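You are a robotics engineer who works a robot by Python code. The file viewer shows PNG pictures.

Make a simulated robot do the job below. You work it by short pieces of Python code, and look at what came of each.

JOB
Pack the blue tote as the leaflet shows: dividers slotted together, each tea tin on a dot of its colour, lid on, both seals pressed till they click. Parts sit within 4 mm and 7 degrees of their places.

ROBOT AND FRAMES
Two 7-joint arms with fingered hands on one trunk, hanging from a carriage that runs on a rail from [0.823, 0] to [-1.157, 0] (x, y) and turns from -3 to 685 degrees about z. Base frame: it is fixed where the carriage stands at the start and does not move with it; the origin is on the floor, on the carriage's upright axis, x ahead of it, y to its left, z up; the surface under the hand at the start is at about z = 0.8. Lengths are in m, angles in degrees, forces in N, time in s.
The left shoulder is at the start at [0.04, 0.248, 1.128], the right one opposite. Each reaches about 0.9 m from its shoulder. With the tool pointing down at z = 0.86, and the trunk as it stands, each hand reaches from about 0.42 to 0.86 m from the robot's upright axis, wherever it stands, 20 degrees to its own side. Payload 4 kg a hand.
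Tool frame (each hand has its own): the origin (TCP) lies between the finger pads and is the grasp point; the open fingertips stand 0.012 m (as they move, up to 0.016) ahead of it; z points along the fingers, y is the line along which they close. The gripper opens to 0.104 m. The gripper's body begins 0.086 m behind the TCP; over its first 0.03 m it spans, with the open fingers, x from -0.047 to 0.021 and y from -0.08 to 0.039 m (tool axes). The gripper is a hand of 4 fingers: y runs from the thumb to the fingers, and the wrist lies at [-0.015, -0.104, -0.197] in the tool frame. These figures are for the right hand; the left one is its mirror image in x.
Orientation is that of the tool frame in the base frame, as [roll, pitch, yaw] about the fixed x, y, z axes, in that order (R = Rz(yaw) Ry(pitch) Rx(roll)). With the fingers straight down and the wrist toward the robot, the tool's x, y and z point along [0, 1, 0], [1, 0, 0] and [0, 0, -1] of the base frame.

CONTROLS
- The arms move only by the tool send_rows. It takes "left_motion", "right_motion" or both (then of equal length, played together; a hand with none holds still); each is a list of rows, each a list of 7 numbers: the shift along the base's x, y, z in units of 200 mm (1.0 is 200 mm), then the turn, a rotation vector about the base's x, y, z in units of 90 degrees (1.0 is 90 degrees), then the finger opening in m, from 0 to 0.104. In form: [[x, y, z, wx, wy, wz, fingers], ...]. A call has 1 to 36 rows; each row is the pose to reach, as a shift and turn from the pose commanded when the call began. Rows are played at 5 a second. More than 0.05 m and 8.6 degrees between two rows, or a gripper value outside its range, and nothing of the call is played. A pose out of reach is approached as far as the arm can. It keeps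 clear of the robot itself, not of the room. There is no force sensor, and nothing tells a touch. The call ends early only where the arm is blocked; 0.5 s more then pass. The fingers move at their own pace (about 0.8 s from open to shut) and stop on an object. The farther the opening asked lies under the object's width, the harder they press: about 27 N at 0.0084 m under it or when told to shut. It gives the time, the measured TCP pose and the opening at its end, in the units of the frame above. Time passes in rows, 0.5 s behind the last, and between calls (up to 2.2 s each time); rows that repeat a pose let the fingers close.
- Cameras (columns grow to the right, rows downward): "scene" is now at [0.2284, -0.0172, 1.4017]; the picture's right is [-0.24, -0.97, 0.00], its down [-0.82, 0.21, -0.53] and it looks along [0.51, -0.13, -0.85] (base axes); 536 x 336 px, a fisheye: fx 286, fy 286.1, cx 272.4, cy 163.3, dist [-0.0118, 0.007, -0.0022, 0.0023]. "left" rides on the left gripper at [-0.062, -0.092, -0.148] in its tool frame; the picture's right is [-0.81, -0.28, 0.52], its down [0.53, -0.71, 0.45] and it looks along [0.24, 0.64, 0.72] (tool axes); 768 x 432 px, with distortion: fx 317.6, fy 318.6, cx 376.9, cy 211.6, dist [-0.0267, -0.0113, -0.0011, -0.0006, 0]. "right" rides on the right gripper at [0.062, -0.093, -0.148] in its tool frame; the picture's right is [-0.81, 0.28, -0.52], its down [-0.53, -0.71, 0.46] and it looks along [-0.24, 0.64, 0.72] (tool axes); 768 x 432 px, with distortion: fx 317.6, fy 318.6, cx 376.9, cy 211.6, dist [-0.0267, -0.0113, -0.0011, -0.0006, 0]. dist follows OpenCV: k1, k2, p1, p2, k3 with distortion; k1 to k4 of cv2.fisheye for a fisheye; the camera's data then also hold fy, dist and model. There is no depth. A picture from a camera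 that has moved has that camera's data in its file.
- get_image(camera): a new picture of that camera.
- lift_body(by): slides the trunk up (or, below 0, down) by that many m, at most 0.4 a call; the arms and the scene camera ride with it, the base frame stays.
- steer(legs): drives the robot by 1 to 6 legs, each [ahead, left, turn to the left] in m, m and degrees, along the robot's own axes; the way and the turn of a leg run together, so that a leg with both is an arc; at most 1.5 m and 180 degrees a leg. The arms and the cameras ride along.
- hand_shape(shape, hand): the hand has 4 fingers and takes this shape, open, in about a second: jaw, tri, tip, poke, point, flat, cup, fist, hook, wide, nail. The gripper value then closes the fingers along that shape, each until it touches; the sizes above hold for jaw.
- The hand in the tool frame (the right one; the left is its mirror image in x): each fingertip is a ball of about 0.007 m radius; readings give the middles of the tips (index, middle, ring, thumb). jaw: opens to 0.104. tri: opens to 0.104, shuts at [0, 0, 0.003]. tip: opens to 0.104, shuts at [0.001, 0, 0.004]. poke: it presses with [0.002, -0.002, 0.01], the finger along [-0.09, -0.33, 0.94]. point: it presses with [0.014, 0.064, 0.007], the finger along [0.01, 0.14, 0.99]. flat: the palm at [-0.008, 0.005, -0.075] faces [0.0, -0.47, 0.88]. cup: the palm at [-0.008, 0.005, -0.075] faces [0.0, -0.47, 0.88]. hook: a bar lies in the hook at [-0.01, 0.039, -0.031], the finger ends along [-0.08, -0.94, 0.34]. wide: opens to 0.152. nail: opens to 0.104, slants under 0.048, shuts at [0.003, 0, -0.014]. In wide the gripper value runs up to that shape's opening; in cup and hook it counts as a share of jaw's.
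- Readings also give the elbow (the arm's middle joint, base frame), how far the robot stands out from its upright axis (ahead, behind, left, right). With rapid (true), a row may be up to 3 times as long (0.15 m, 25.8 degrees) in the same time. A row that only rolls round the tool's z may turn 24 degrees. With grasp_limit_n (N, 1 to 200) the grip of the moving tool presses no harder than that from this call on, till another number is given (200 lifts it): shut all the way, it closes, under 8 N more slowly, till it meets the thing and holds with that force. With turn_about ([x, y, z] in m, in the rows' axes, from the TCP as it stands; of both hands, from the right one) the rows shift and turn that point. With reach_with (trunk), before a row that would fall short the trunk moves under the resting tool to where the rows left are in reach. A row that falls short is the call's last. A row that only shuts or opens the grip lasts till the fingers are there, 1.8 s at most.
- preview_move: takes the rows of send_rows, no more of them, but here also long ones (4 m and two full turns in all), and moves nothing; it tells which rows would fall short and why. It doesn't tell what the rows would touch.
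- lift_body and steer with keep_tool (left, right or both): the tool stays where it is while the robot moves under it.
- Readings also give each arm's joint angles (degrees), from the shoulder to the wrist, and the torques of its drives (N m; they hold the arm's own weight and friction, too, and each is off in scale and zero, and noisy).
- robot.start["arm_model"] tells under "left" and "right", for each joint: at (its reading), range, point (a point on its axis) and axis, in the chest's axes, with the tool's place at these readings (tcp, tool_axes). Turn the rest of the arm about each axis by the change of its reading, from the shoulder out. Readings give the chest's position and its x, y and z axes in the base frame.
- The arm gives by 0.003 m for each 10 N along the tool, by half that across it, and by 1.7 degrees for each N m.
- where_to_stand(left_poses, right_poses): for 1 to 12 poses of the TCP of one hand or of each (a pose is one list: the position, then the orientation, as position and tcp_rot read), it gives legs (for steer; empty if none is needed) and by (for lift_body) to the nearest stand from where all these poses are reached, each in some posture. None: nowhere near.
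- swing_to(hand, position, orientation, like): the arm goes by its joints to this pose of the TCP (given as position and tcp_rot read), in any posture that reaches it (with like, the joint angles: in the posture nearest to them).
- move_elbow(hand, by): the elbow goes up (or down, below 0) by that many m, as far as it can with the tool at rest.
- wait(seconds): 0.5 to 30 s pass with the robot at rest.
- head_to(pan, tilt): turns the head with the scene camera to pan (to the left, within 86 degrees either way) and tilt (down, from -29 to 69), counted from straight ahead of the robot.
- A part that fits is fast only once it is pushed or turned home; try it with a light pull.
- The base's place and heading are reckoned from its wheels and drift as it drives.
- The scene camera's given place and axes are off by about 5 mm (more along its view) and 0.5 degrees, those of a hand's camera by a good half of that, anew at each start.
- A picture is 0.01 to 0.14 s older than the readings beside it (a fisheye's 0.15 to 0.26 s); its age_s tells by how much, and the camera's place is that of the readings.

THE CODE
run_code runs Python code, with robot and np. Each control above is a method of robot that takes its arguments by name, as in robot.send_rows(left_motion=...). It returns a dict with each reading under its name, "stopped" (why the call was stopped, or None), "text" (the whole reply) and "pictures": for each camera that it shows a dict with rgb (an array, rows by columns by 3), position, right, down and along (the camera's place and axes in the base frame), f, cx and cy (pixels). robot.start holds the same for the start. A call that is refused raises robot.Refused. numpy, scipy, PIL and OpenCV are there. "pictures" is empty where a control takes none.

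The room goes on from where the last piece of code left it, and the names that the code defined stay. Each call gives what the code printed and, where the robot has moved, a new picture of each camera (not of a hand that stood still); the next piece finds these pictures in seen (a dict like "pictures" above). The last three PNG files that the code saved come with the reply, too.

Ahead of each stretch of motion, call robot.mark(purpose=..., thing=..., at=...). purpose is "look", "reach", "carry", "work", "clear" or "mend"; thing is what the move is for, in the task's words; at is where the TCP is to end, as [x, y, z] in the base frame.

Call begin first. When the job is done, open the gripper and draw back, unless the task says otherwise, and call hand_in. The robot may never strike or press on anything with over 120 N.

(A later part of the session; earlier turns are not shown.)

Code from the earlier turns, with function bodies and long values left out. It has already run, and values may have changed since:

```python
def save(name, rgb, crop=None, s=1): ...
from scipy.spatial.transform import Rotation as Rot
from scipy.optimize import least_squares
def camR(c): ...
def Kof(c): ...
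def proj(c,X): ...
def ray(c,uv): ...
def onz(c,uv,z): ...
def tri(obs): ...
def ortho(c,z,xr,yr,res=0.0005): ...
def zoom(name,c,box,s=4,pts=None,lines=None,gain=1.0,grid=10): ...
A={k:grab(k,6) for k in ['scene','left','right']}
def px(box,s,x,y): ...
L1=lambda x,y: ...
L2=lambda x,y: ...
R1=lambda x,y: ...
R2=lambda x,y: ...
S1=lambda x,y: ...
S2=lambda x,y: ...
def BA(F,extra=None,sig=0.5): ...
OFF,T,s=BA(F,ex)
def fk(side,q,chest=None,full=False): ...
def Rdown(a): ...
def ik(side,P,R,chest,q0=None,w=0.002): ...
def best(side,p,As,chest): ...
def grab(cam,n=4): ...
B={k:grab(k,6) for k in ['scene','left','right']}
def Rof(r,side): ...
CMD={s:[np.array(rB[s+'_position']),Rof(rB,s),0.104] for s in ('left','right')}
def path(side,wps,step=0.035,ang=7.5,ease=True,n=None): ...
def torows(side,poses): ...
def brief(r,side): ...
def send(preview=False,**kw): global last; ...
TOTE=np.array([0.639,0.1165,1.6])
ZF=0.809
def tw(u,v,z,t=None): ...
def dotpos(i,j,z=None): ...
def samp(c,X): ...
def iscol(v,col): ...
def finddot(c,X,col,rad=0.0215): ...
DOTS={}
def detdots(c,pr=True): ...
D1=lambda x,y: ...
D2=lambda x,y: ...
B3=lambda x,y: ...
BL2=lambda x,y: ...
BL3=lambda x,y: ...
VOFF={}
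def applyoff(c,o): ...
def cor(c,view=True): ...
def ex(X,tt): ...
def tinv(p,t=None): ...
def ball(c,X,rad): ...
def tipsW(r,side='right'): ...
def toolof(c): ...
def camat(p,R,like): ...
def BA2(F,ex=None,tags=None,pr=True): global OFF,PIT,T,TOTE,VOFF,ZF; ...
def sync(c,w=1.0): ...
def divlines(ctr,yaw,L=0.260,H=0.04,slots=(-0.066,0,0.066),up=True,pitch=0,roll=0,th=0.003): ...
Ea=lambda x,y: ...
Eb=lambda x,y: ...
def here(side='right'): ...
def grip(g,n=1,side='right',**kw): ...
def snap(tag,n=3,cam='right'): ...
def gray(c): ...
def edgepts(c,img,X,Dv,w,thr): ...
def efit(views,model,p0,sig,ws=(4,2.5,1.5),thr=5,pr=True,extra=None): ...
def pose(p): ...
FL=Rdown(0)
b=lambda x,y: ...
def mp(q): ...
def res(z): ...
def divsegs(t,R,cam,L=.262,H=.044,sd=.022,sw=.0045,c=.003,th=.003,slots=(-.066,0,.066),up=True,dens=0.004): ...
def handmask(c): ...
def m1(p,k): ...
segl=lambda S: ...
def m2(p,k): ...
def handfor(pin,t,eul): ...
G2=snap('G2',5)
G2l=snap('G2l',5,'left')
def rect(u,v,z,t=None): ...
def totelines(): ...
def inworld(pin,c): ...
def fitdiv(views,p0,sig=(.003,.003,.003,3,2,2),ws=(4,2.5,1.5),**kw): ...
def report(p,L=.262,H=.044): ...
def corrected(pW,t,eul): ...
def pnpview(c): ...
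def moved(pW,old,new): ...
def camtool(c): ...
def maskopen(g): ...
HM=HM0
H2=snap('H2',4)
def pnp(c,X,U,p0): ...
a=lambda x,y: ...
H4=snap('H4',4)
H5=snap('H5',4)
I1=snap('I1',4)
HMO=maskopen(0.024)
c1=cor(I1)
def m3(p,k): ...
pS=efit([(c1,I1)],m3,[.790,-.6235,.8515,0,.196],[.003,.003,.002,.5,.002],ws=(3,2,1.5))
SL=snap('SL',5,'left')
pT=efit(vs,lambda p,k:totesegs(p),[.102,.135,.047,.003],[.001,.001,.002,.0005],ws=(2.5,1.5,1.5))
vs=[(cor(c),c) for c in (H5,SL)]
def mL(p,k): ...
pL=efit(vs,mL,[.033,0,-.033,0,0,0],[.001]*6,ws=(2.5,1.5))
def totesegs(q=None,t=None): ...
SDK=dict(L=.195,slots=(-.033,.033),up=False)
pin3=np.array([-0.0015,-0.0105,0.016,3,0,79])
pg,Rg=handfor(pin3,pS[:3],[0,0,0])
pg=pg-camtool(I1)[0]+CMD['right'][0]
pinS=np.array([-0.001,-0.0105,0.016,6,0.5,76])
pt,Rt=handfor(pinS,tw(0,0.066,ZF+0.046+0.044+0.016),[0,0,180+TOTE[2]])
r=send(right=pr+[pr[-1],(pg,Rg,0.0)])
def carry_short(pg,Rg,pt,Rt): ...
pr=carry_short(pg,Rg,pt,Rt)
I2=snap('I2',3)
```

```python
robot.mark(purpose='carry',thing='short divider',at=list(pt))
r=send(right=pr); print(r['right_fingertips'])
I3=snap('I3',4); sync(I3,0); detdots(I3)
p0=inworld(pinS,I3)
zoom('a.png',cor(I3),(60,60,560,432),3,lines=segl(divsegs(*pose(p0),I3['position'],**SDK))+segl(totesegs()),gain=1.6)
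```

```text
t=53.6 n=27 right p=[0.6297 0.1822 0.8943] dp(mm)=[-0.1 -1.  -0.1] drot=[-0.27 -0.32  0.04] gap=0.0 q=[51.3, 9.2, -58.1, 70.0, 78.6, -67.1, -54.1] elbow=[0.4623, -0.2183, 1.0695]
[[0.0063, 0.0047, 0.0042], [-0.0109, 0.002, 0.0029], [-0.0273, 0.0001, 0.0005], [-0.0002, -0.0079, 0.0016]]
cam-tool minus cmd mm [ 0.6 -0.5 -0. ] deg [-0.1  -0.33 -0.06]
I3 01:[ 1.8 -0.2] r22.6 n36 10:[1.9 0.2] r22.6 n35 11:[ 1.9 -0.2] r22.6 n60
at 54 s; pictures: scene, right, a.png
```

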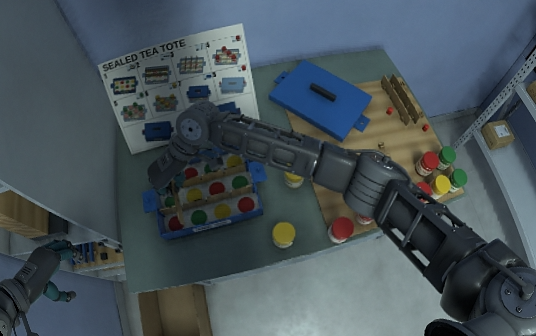

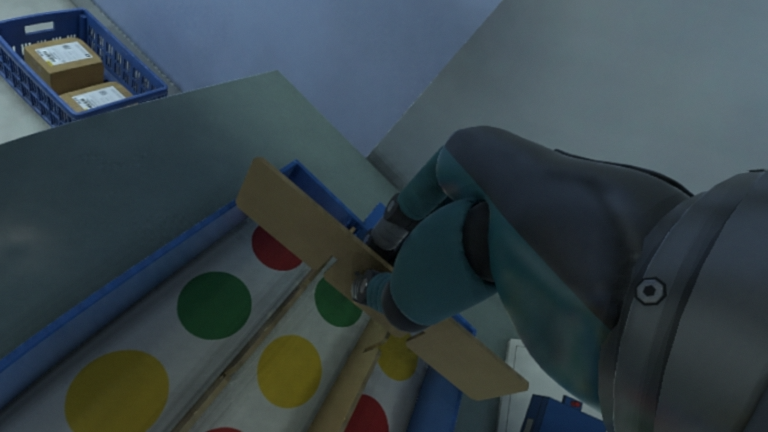

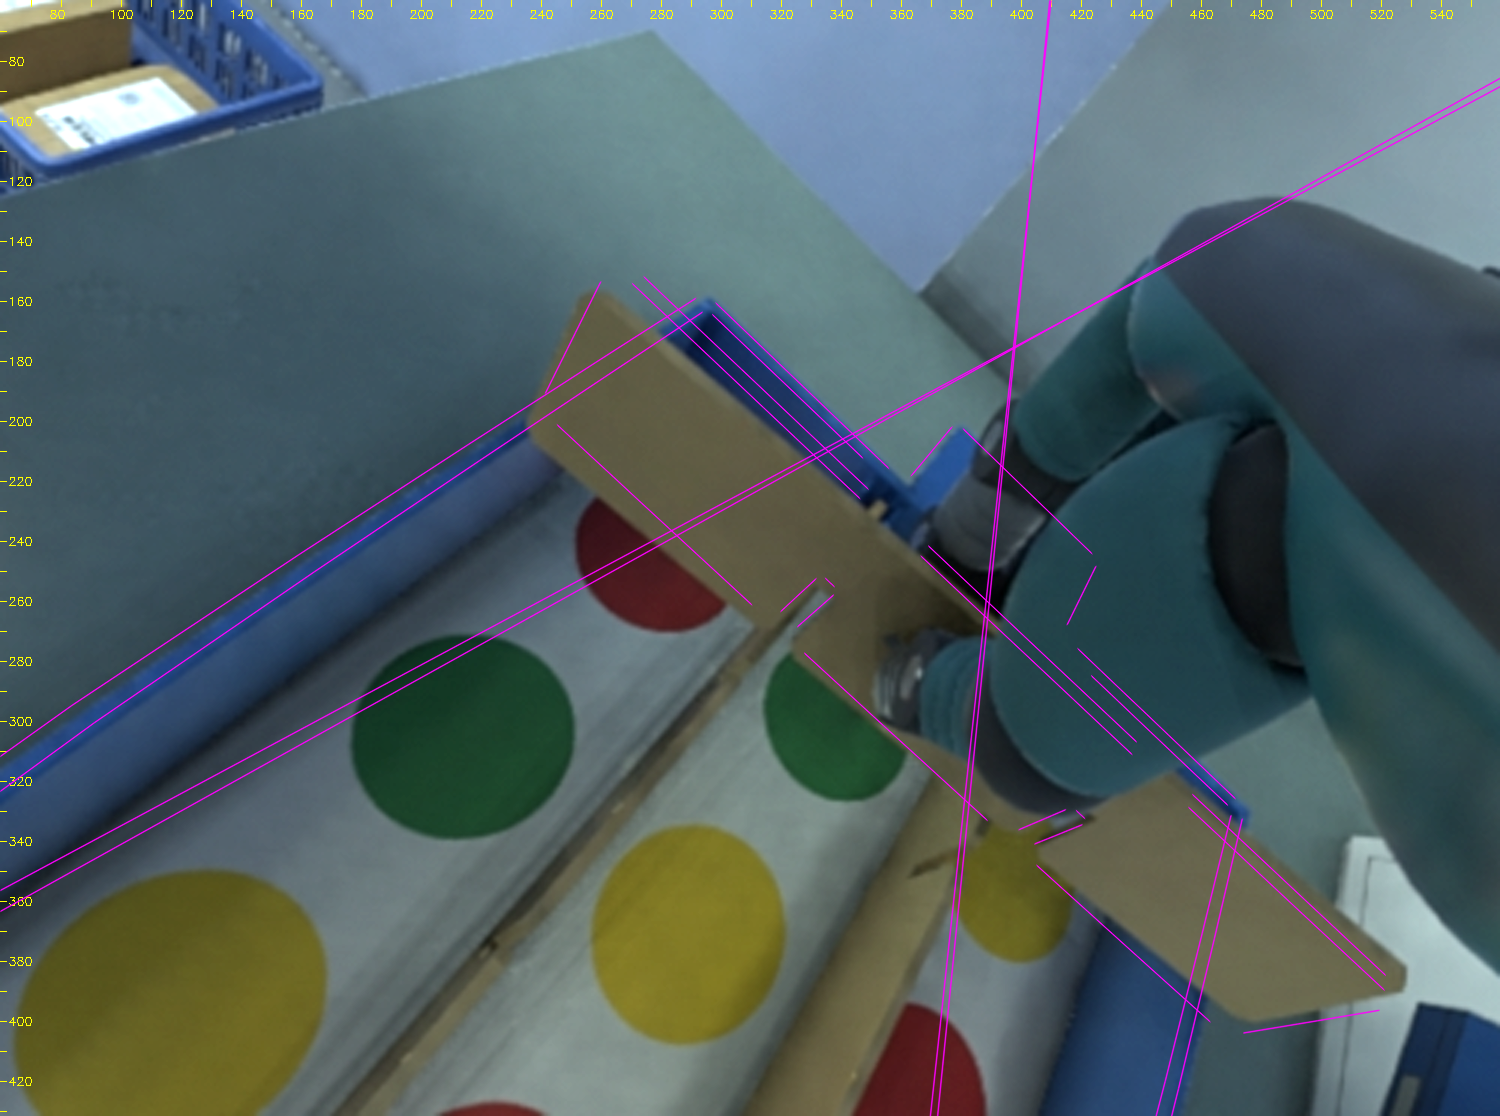

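```python
def proj(c,X):
    X=np.atleast_2d(np.asarray(X,float)); Y=(X-c['position'])@camR(c)
    if c['model']=='fisheye':
        r=np.hypot(Y[:,0],Y[:,1]); th=np.arctan2(r,Y[:,2]); k=c['dist']
        td=th*(1+k[0]*th**2+k[1]*th**4+k[2]*th**6+k[3]*th**8)
        x=Y[:,0]/np.maximum(r,1e-9)*td; y=Y[:,1]/np.maximum(r,1e-9)*td
    else:
        z=np.maximum(Y[:,2],0.005); a=Y[:,0]/z; b=Y[:,1]/z; k1,k2,p1,p2,k3=c['dist']; r2=np.minimum(a*a+b*b,2.8)
        d=1+k1*r2+k2*r2**2+k3*r2**3; s=np.sqrt(r2/np.maximum(a*a+b*b,1e-12)); a_,b_=a*s,b*s
        x=a*d+2*p1*a_*b_+p2*(r2+2*a_*a_); y=b*d+p1*(r2+2*b_*b_)+2*p2*a_*b_
    return np.c_[x*c['f']+c['cx'],y*c['fy']+c['cy']]
def segpts(S_):
    X=[];Dv=[]
    for A_,B_,n in S_:
        t=(np.arange(n)+.5)/n; X.append(A_+t[:,None]*(B_-A_)); Dv.append(np.tile((B_-A_)/np.linalg.norm(B_-A_),(n,1)))
    return np.vstack(X),np.vstack(Dv)
def bluish(c,q):
    im=gray(c); H,W=im.shape[:2]; v=im[np.clip(np.round(q[:,1]).astype(int),0,H-1),np.clip(np.round(q[:,0]).astype(int),0,W-1)]
    return (v[:,2]>1.9*v[:,0])&(v[:,2]>1.35*v[:,1])
def locview(c,mask=None,ws=(4,2.5,1.5),segs=None,pr=True,dots=True):
    VOFF[c['tag']]=np.zeros(6); ks=[]
    if dots: detdots(c,False); ks=[k for k in DOTS if k[0]==c['tag']]
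    Xd=np.array([dotpos(i,j) for _,i,j in ks]).reshape(-1,3); U=np.array([DOTS[k][0] for k in ks]).reshape(-1,2); wd=np.array([0.15 if DOTS[k][1]>50 else .3 for k in ks])
    sg=np.r_[[.001]*3,[np.radians(.12)]*3]; X,Dv=segpts(totesegs() if segs is None else segs); v=np.zeros(6)
    for w in ws:
        q,n,ok=edgepts(applyoff(c,OFF[c['name']]+v*sg),gray(c),X,Dv,w,4)
        ok&=bluish(c,q+2*n)|bluish(c,q-2*n)
        if mask is not None:
            qi=np.clip(np.round(q).astype(int),0,[767,431]); ok&=~mask[qi[:,1],qi[:,0]]
        def res(v):
            cc=applyoff(c,OFF[c['name']]+v*sg); r=[((proj(cc,X[ok])-q[ok])*n[ok]).sum(1)/0.8,v]
            if ks: r.append(((proj(cc,Xd)-U)/wd[:,None]).ravel())
            return np.concatenate(r)
        v=least_squares(res,v,loss='soft_l1').x
    VOFF[c['tag']]=v*sg
    if pr: print(c['tag'],len(ks),'dots',ok.sum(),'edge pts; view off',np.round(v[:3]*sg[:3]*1000,1),np.round(np.degrees(v[3:]*sg[3:]),2))
locview(I3,HM)
I3l=snap('I3l',4,'left'); locview(I3l)
a=lambda x,y:px((60,60),3,x,y)
def mps(L=.195,H=.044,sd=.022,sw=.0045,c=.003,f=.0015):
    return np.array([[L/2,f,-c],[L/2,f,-H+c],[.033-sw/2,f,-H+sd],[-.033-sw/2,f,-H+sd],[-L/2,f,-c],[-L/2,f,-H+c]])
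p1=pnp(cor(I3),mps(),np.array([a(580,297),a(526,420),a(832,600),a(1097,820),a(1403,992),a(1252,1022)]),p0)
pW,m=fitdiv([I3],p1,ws=(2.5,1.5),**SDK); report(pW,.195)
pW2,m=fitdiv([I3,I3l],pW,ws=(2,1.5),**SDK); report(pW2,.195)
def longsegs(cam): return divsegs(*pose(np.r_[tw(.033,.001,ZF+.044),0,0,90+TOTE[2]]),cam)+divsegs(*pose(np.r_[tw(-.033,-.0008,ZF+.044),0,0,90+TOTE[2]]),cam)
zoom('a.png',cor(I3),(160,130,560,432),4,lines=segl(m(pW2,0))+segl(totesegs())+segl(longsegs(I3['position'])),gain=1.6)
zoom('c.png',cor(I3l),(370,0,630,220),5,lines=segl(m(pW2,1)),gain=1.2)
```

```text
I3 3 dots 51 edge pts; view off [-1.3 -1.3  0.6] [-0.05 -0.01  0.06]
I3l 0 dots 155 edge pts; view off [ 0.4  1.4 -3.4] [-0.06  0.02 -0.03]
pnp rms 0.32
fit n [109] of [159] med res px 0.1 
 p [   0.6389    0.1822    0.9097   -0.0638    2.2218 -176.264 ] 
 sd [0.0001 0.0001 0.0002 0.1425 0.1406 0.1047]
end+ bot [-97.1  61.5  57.5] | end- bot [97.6 68.5 65.1] | top mid [ -1.5  64.9 105.3] | roll,pitch,yaw-tote [  -0.06    2.22 -177.95]
fit n [109, 113] of [159, 159] med res px 0.2 
 p [   0.6389    0.182     0.9099   -0.05      2.1635 -176.2065] 
 sd [0.0001 0.0001 0.0001 0.1276 0.0795 0.0528]
end+ bot [-97.2  61.2  57.9] | end- bot [97.5 68.4 65.2] | top mid [ -1.5  64.7 105.5] | roll,pitch,yaw-tote [  -0.05    2.16 -177.89]
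at 54 s; pictures: a.png, c.png
```

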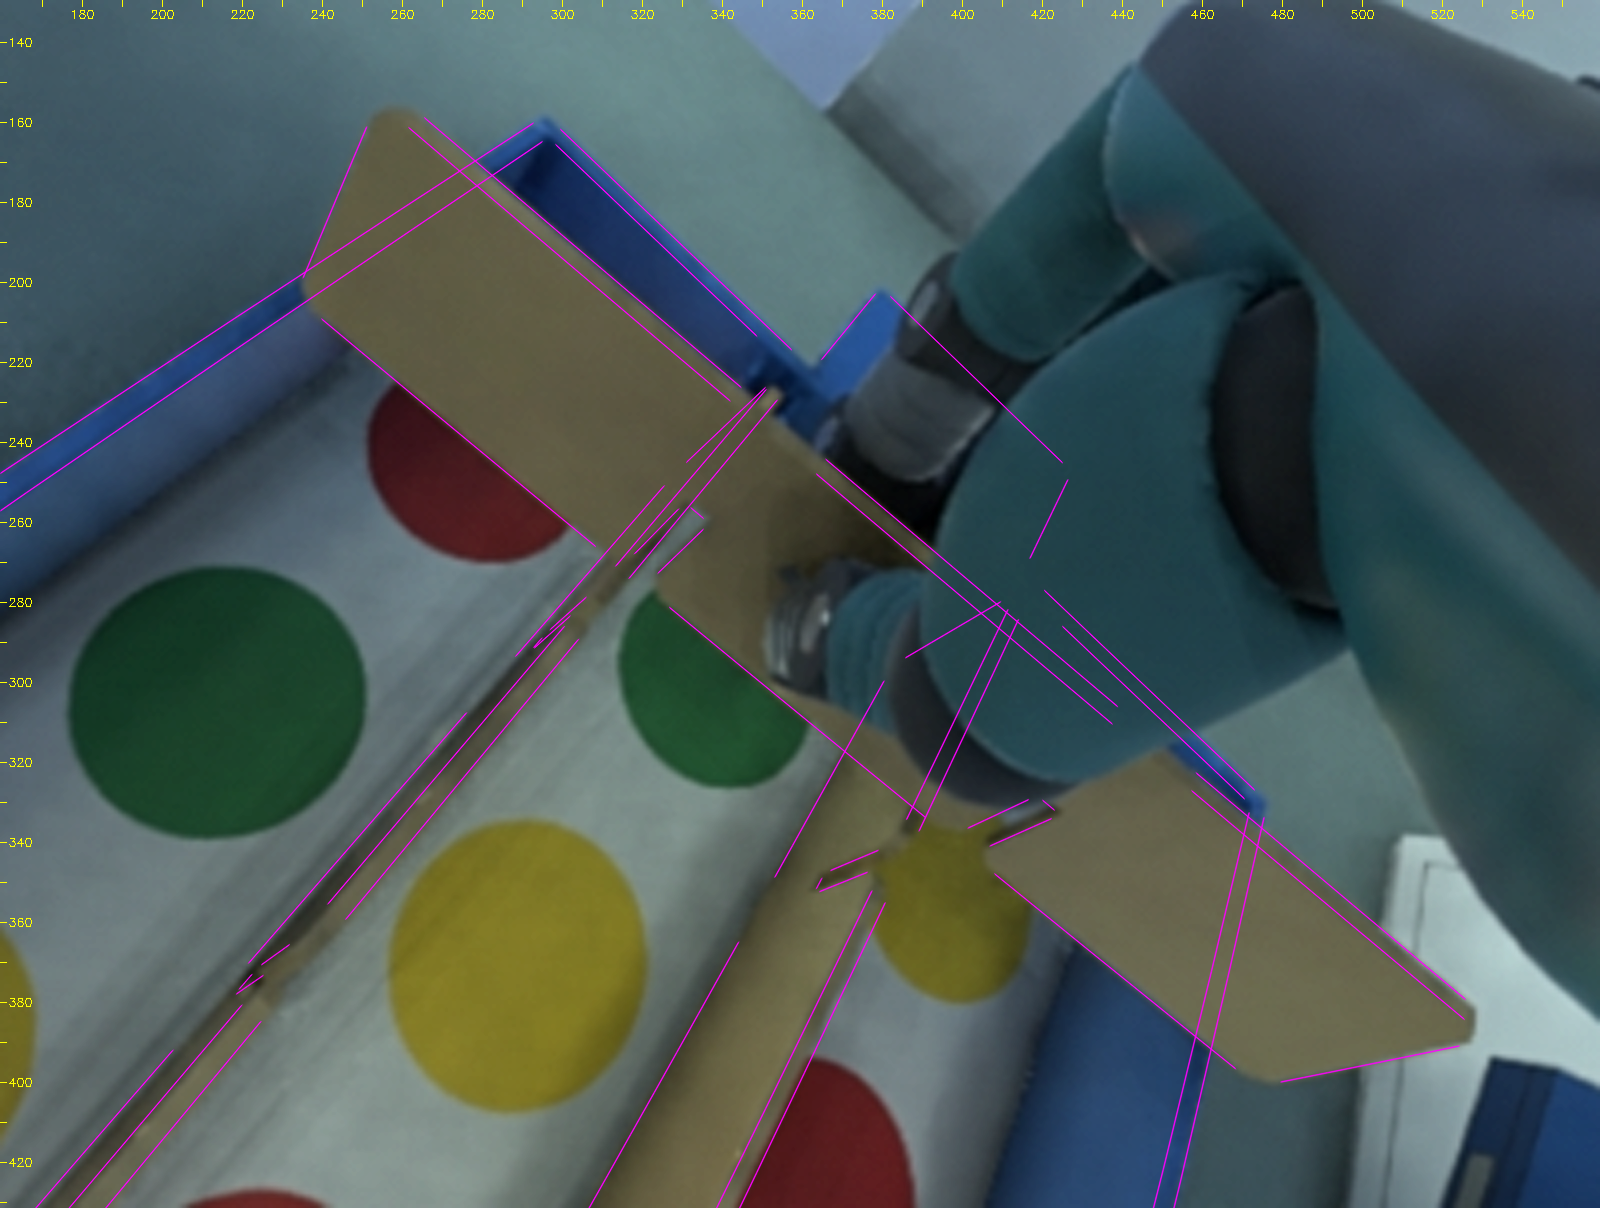

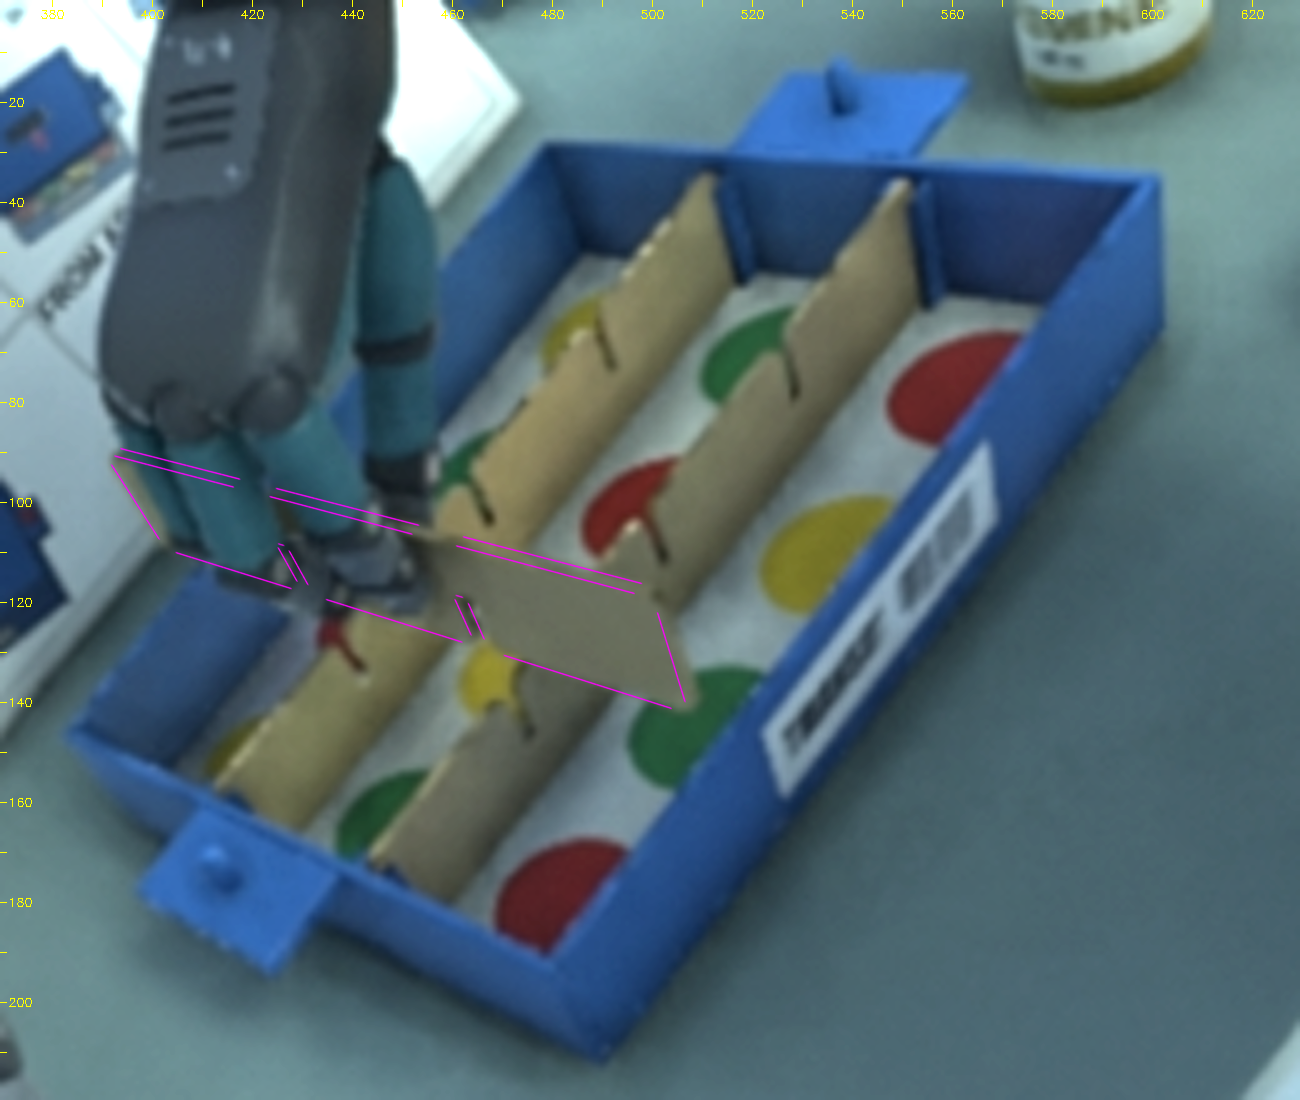

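```python
old=here(); p,R=corrected(pW,tw(0,0.066,ZF+.044+.049),[0,0,180.4+TOTE[2]])
robot.mark(purpose='carry',thing='short divider',at=list(p))
r=send(right=path('right',[(p,R,0)],n=3))
I4=snap('I4',4); sync(I4,0); locview(I4,HM)
pW,m=fitdiv([I4],moved(pW,old,here()),**SDK); report(pW,.195)
zoom('a.png',cor(I4),(200,130,560,432),4,lines=segl(m(pW,0))+segl(totesegs()),gain=1.6)
```

```text
t=54.6 n=3 right p=[0.6306 0.1854 0.8817] dp(mm)=[-0.1  0.9 -0.8] drot=[ 0.06 -0.42  0.3 ] gap=0.0 q=[50.7, 7.9, -57.7, 66.9, 79.2, -66.6, -54.5] elbow=[0.4621, -0.2097, 1.067]
cam-tool minus cmd mm [-1.7  0.5 -0.4] deg [-0.01 -0.44  0.22]
I4 2 dots 51 edge pts; view off [0.1 0.2 0.9] [-0.03  0.02  0.03]
fit n [109] of [159] med res px 0.11 
 p [   0.6402    0.1849    0.8968    0.3077    0.0835 -176.8053] 
 sd [0.0001 0.0001 0.0002 0.1428 0.1431 0.1062]
end+ bot [-97.5  64.8  48.3] | end- bot [97.4 69.9 48.6] | top mid [-0.1 67.6 92.4] | roll,pitch,yaw-tote [   0.31    0.08 -178.49]
at 55 s; pictures: scene, right, a.png
```

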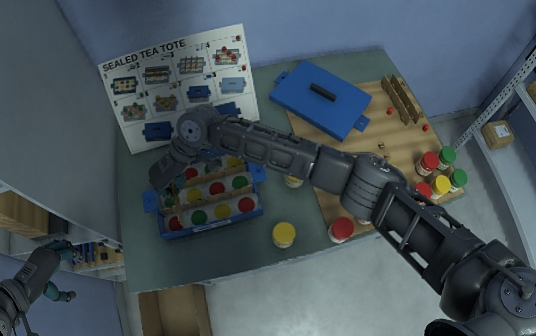

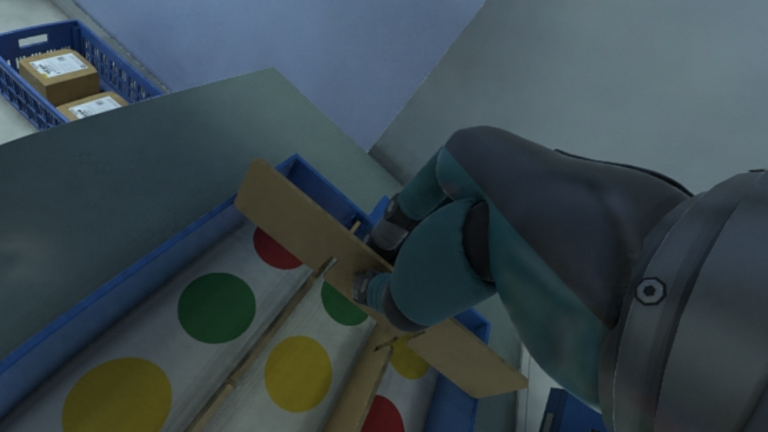

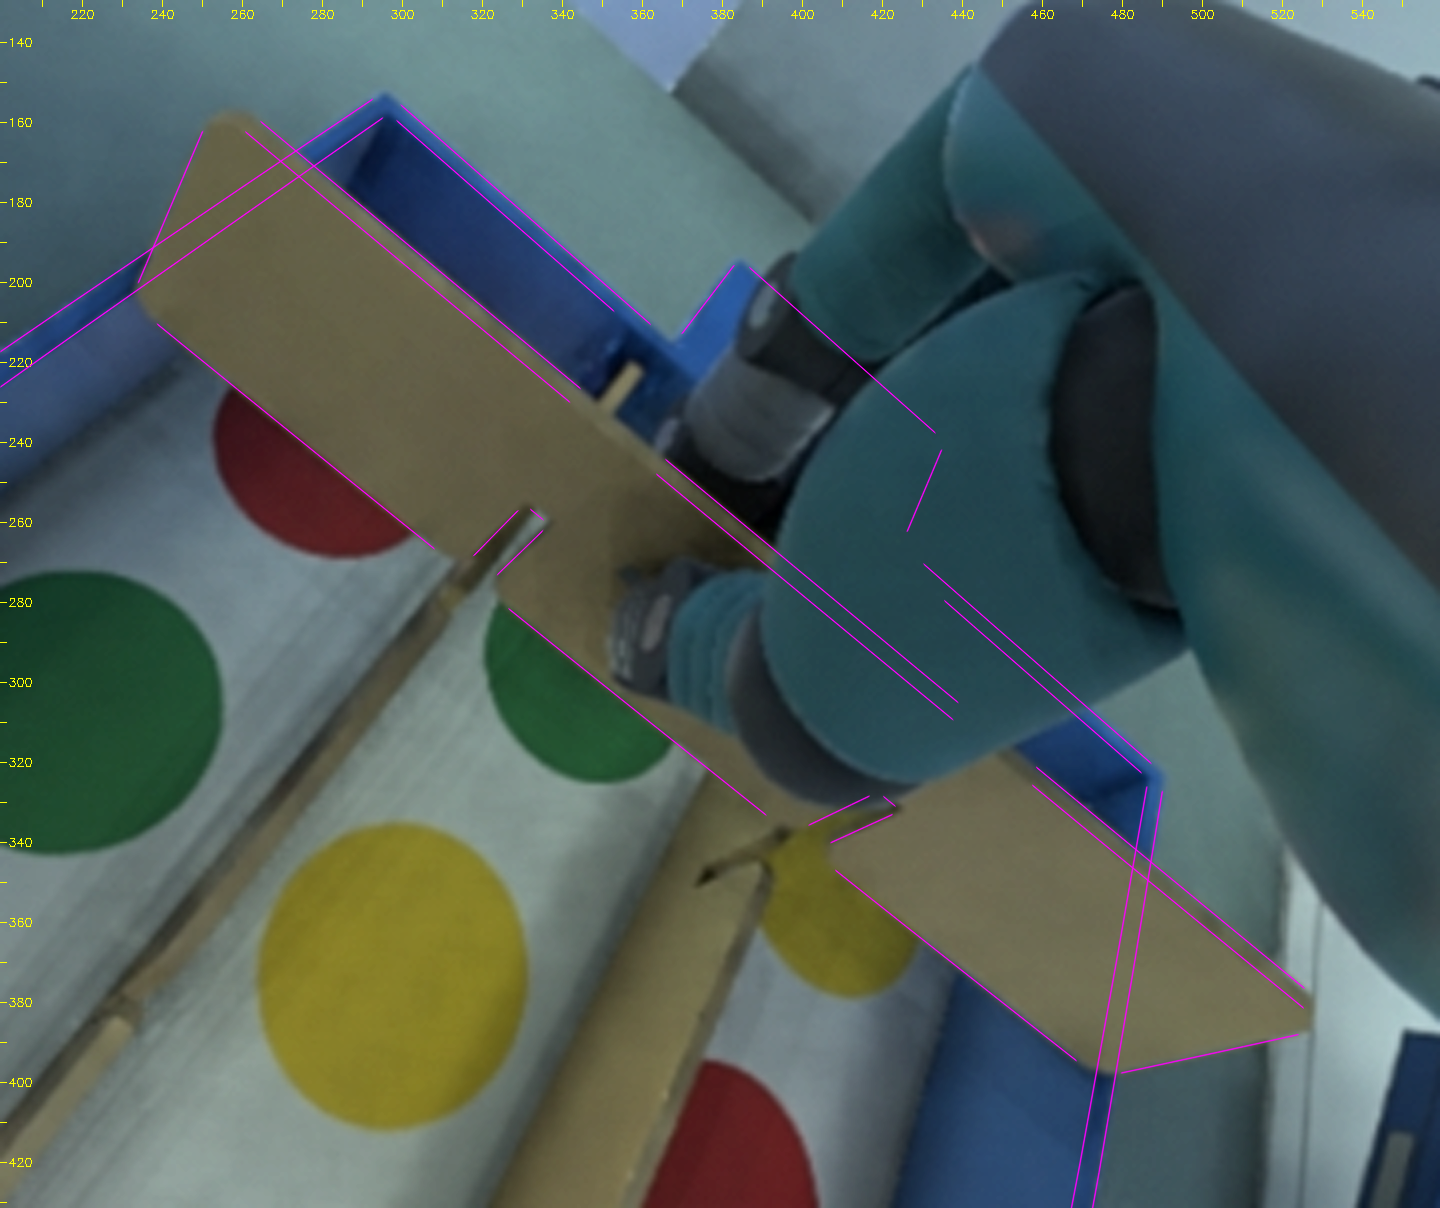

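```python
old=here(); p,R=corrected(pW,tw(0,0.066,ZF+.044+.0),[0,0,180.3+TOTE[2]])
robot.mark(purpose='carry',thing='short divider',at=list(p))
r=send(right=path('right',[(p+[0,0,0.040],R,0,0.005),(p+[0,0,0.016],R,0,0.007),(p,R,0,0.009)]))
I5=snap('I5',4); sync(I5,0); locview(I5,HM)
pW5,m=fitdiv([I5],moved(pW,old,here()),**SDK); report(pW5,.195); print(r['right_fingertips'])
zoom('a.png',cor(I5),(160,100,560,432),3.6,gain=1.8)
I5l=snap('I5l',4,'left'); VOFF['I5l']=VOFF['G2l']; zoom('c.png',cor(I5l),(370,0,630,220),5,gain=1.2)
```

```text
t=56.6 n=8 right p=[0.6302 0.183  0.8339] dp(mm)=[-0.6 -0.3 -0.1] drot=[-0.17  0.02 -0.1 ] gap=0.0 q=[47.6, 6.4, -57.8, 61.6, 78.7, -62.9, -58.8] elbow=[0.4521, -0.203, 1.051]
cam-tool minus cmd mm [-1.2  0.4 -0.3] deg [-0.19 -0.03 -0.05]
I5 1 dots 50 edge pts; view off [-0.6 -0.1  0.4] [ 0.07 -0.04  0.04]
fit n [92] of [159] med res px 0.12 
 p [   0.6396    0.1833    0.8482    0.2665   -0.0841 -178.2999] 
 sd [0.0002 0.0002 0.0002 0.1642 0.1653 0.1376]
end+ bot [-98.3  65.7  -0. ] | end- bot [96.7 65.8 -0.3] | top mid [-0.7 66.  43.8] | roll,pitch,yaw-tote [   0.27   -0.08 -179.98]
[[0.0063, 0.0047, 0.0042], [-0.0109, 0.002, 0.0029], [-0.0273, 0.0001, 0.0005], [-0.0002, -0.0079, 0.0016]]
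at 57 s; pictures: scene, right, a.png, c.png
```

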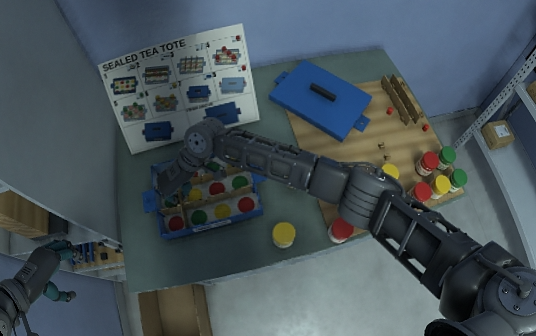

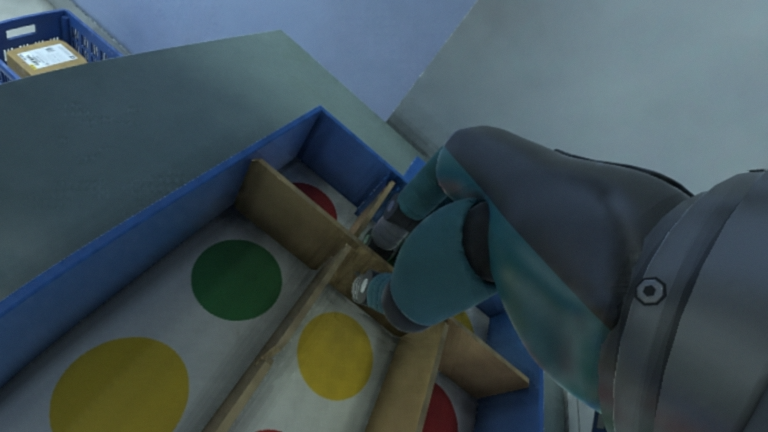

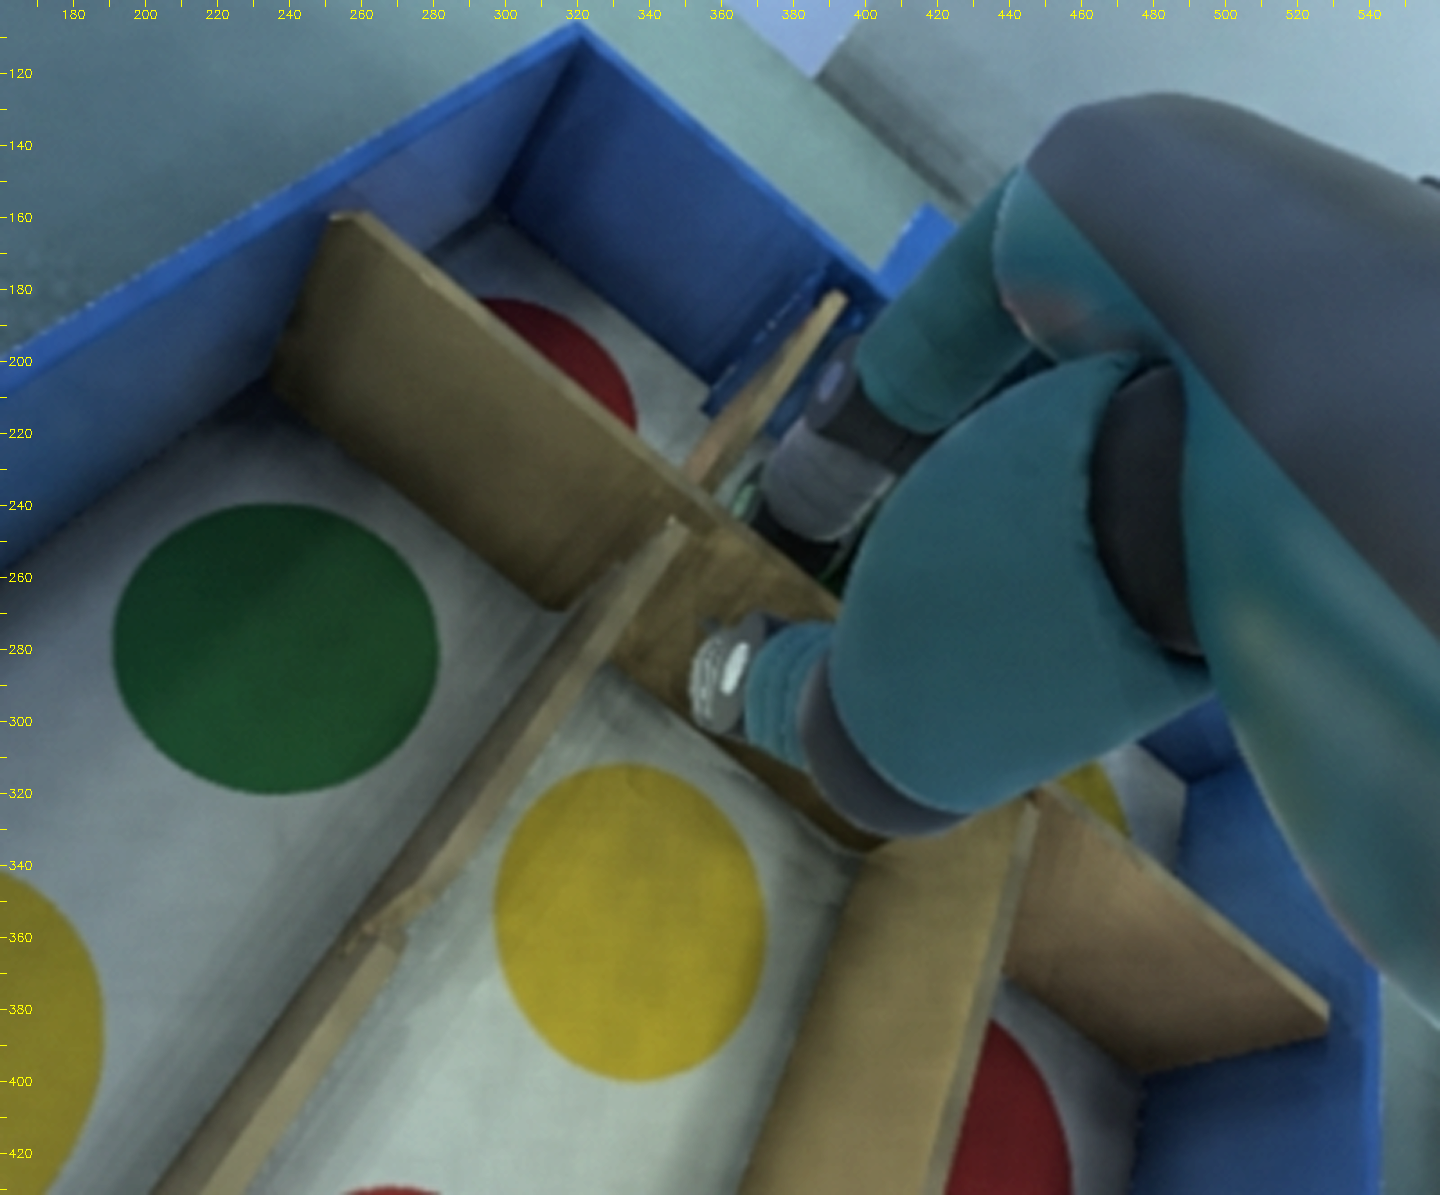

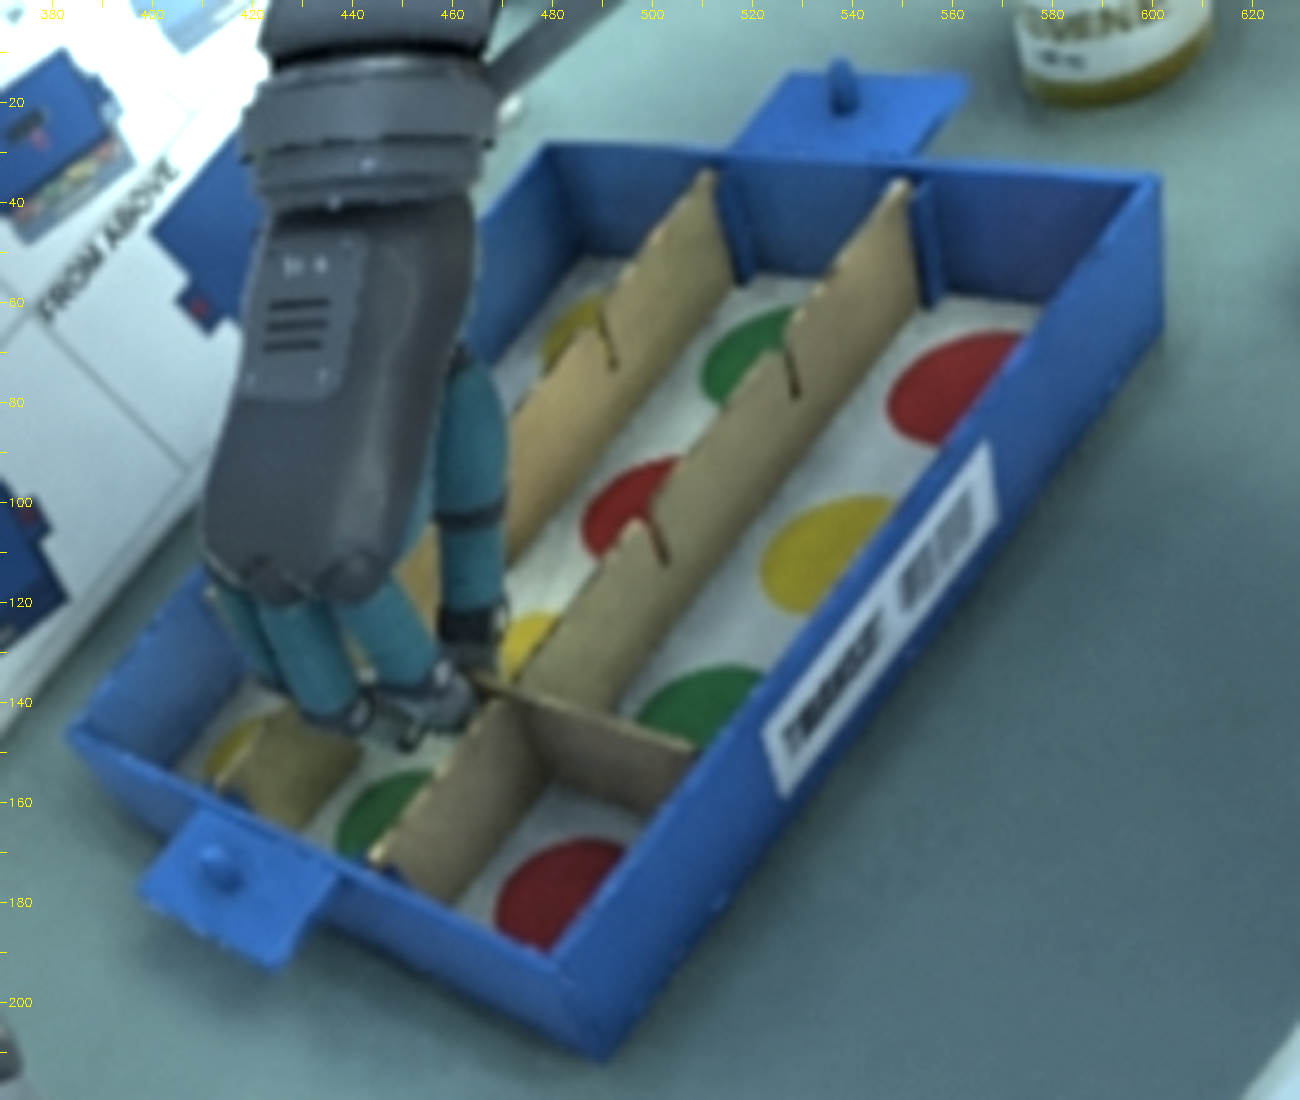

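```python
def inhand(pW,c):
    pt_,Rt_=camtool(c); M=FL@Rt_.T; t,R=pose(pW); return np.r_[M@(t-pt_),Rot.from_matrix(M@R).as_euler('xyz',degrees=True)]
pinS=inhand(pW,I4); print(pinS)
def fetch_short(pg,Rg,name):
    p,R=here()
    robot.mark(purpose='clear',thing='short divider',at=list(p+[0,0,0.04]))
    send(right=[(p,R,0.024),(p+[0,0,0.012],R,0.024),(p+[0,0,0.04],R,0.024)])
    c=snap(name,3); p,R=here()
    robot.mark(purpose='reach',thing='short divider',at=list(pg))
    pr=path('right',[([0.645,p[1]-0.06,0.915],Rdown(85),0.024,0.045),([0.68,-0.18,0.93],Rdown(25),0.024,0.045),([0.75,-0.44,0.925],Rdown(-45),0.024,0.045),(pg+[0,0,0.055],Rg,0.024),(pg+[0,0,0.03],Rg,0.024,0.02),(pg,Rg,0.024,0.018)],ang=8.2)
    r=send(right=pr); return c
pg2=pg+[0,0.04,0]
J0=fetch_short(pg2,Rg,'J0')
J1=snap('J1',3); sync(J1,0); HM,_h=HMO,HM
pN,m=fitdiv([J1],[pS[0],pS[1]+.04,pS[2],0,0,0],sig=(.003,.003,.002,2,.1,.5),**SDK); HM=_h; print(inhand(pN,J1))
zoom('a.png',cor(J1),(100,100,540,432),3.5,lines=segl(m(pN,0)),gain=1.6)
```

```text
[-0.0016 -0.0102  0.0158  6.2549  2.047  79.1699]
t=58.5 n=3 right p=[0.6307 0.1837 0.8739] dp(mm)=[-0.1  0.4 -0.1] drot=[-0.34 -0.12 -0.09] gap=0.0232 q=[50.3, 8.5, -58.6, 67.0, 79.4, -64.9, -53.4] elbow=[0.4595, -0.2156, 1.0594]
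t=64.3 n=27 right p=[ 0.8051 -0.5811  0.8352] dp(mm)=[ 1.6  0.6 -1.4] drot=[0.1  0.25 0.41] gap=0.0232 q=[46.8, 43.7, -35.4, 39.6, 14.8, -71.8, 82.9] elbow=[0.433, -0.4104, 1.1068]
cam-tool minus cmd mm [ 0.5 -0.8 -0.8] deg [0.07 0.3  0.3 ]
fit n [89] of [159] med res px 0.16 
 p [ 0.7916 -0.5825  0.8517 -0.4192  0.0095 -0.0388] 
 sd [0.0001 0.0002 0.0002 0.1903 0.0884 0.0788]
[-0.0016 -0.0123  0.0159  2.5078 -0.2765 78.6504]
at 64 s; pictures: scene, right, a.png
```

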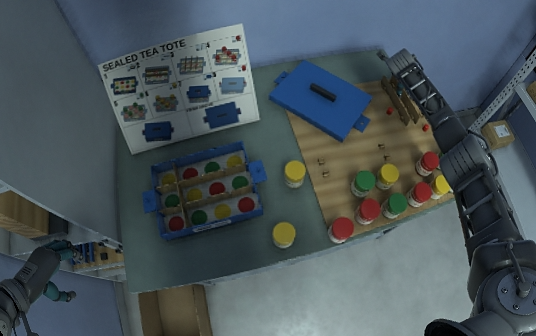

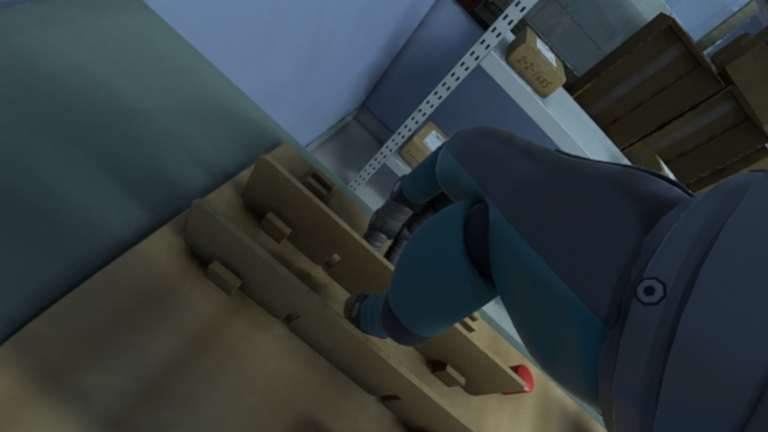

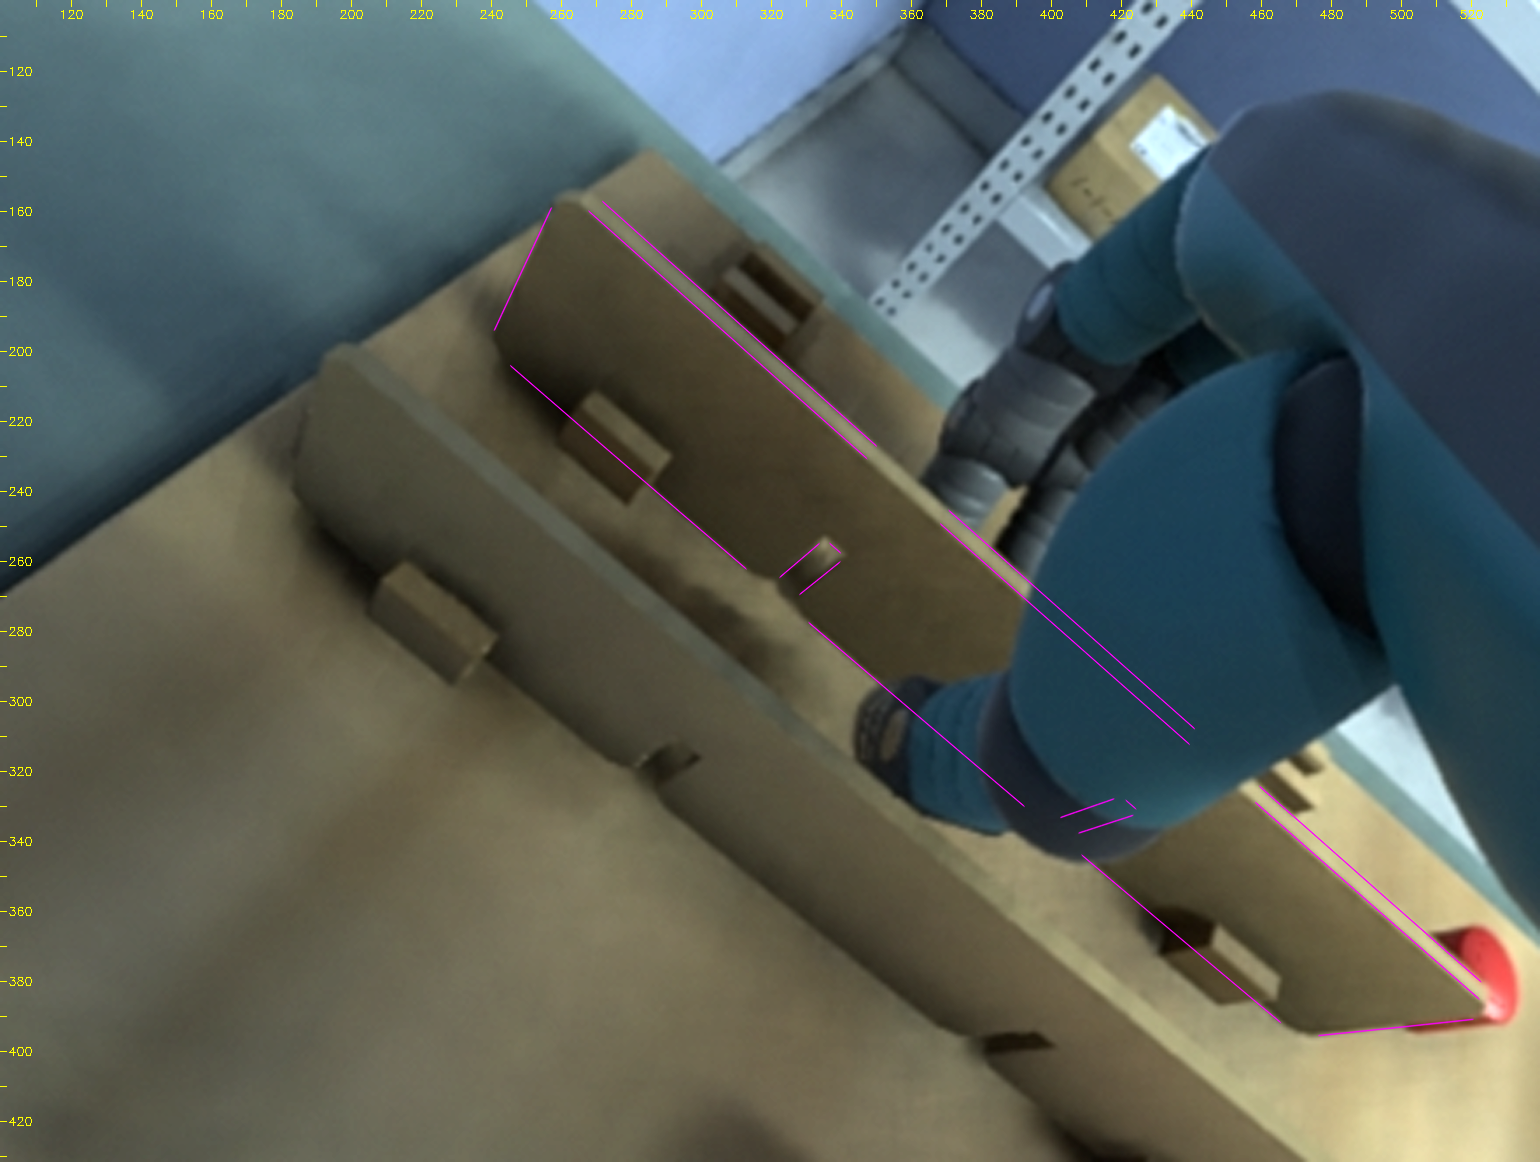

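```python
def place_short_1(pg,Rg,v,tag,pin):
    r=grip(0.0); print(r['right_fingertips'])
    pt,Rt=handfor(pin,tw(0,v,ZF+0.046+0.044+0.011),[0,0,180+TOTE[2]])
    robot.mark(purpose='carry',thing='short divider',at=list(pt))
    r=send(right=carry_short(pg,Rg,pt,Rt)); print(r['right_fingertips'])
    c=snap(tag,4); sync(c,0); locview(c,HM)
    p0=inworld(pin,c); best=None
    pW,m=fitdiv([c],p0,ws=(7,5,3,2,1.5),**SDK); report(pW,.195)
    zoom('a.png',cor(c),(160,100,560,432),3.6,lines=segl(m(pW,0))+segl(totesegs()),gain=1.7)
    return c,pW
pin=pinS.copy(); pin[1]=-0.012
J2,pW=place_short_1(pg2,Rg,0.0,'J2',pin)
```

```text
t=65.6 n=1 right p=[ 0.8048 -0.5815  0.8354] dp(mm)=[ 1.3  0.2 -1.2] drot=[ 0.    0.23 -0.19] gap=0.0 q=[47.1, 43.5, -35.4, 39.0, 14.5, -72.0, 83.2] elbow=[0.4316, -0.4099, 1.108]
[[0.0066, 0.006, 0.0056], [-0.0108, 0.0035, 0.0017], [-0.0286, 0.002, 0.0007], [0.0016, -0.0052, 0.003]]
t=71.6 n=27 right p=[0.6303 0.1186 0.8882] dp(mm)=[ 0.7  0.6 -1.8] drot=[ 0.22 -0.18 -0.07] gap=0.0 q=[46.6, 18.7, -54.9, 79.0, 80.6, -68.1, -52.6] elbow=[0.4528, -0.2764, 1.0529]
[[0.0067, 0.0063, 0.0043], [-0.011, 0.003, 0.0031], [-0.0265, 0.001, 0.0009], [0.0016, -0.0052, 0.003]]
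cam-tool minus cmd mm [-1.2  1.1  0.9] deg [ 0.16 -0.1  -0.06]
J2 3 dots 61 edge pts; view off [-0.8  0.3  1.7] [-0.07  0.04  0.05]
fit n [99] of [159] med res px 0.14 
 p [   0.641     0.1194    0.9042   -2.3396   -0.7876 -179.5198] 
 sd [0.0002 0.0002 0.0002 0.1605 0.1685 0.1264]
end+ bot [-99.3   5.9  57.2] | end- bot [95.6  1.8 54.6] | top mid [-1.3  2.  99.8] | roll,pitch,yaw-tote [  -2.34   -0.79 -181.2 ]
at 72 s; pictures: scene, right, a.png
```

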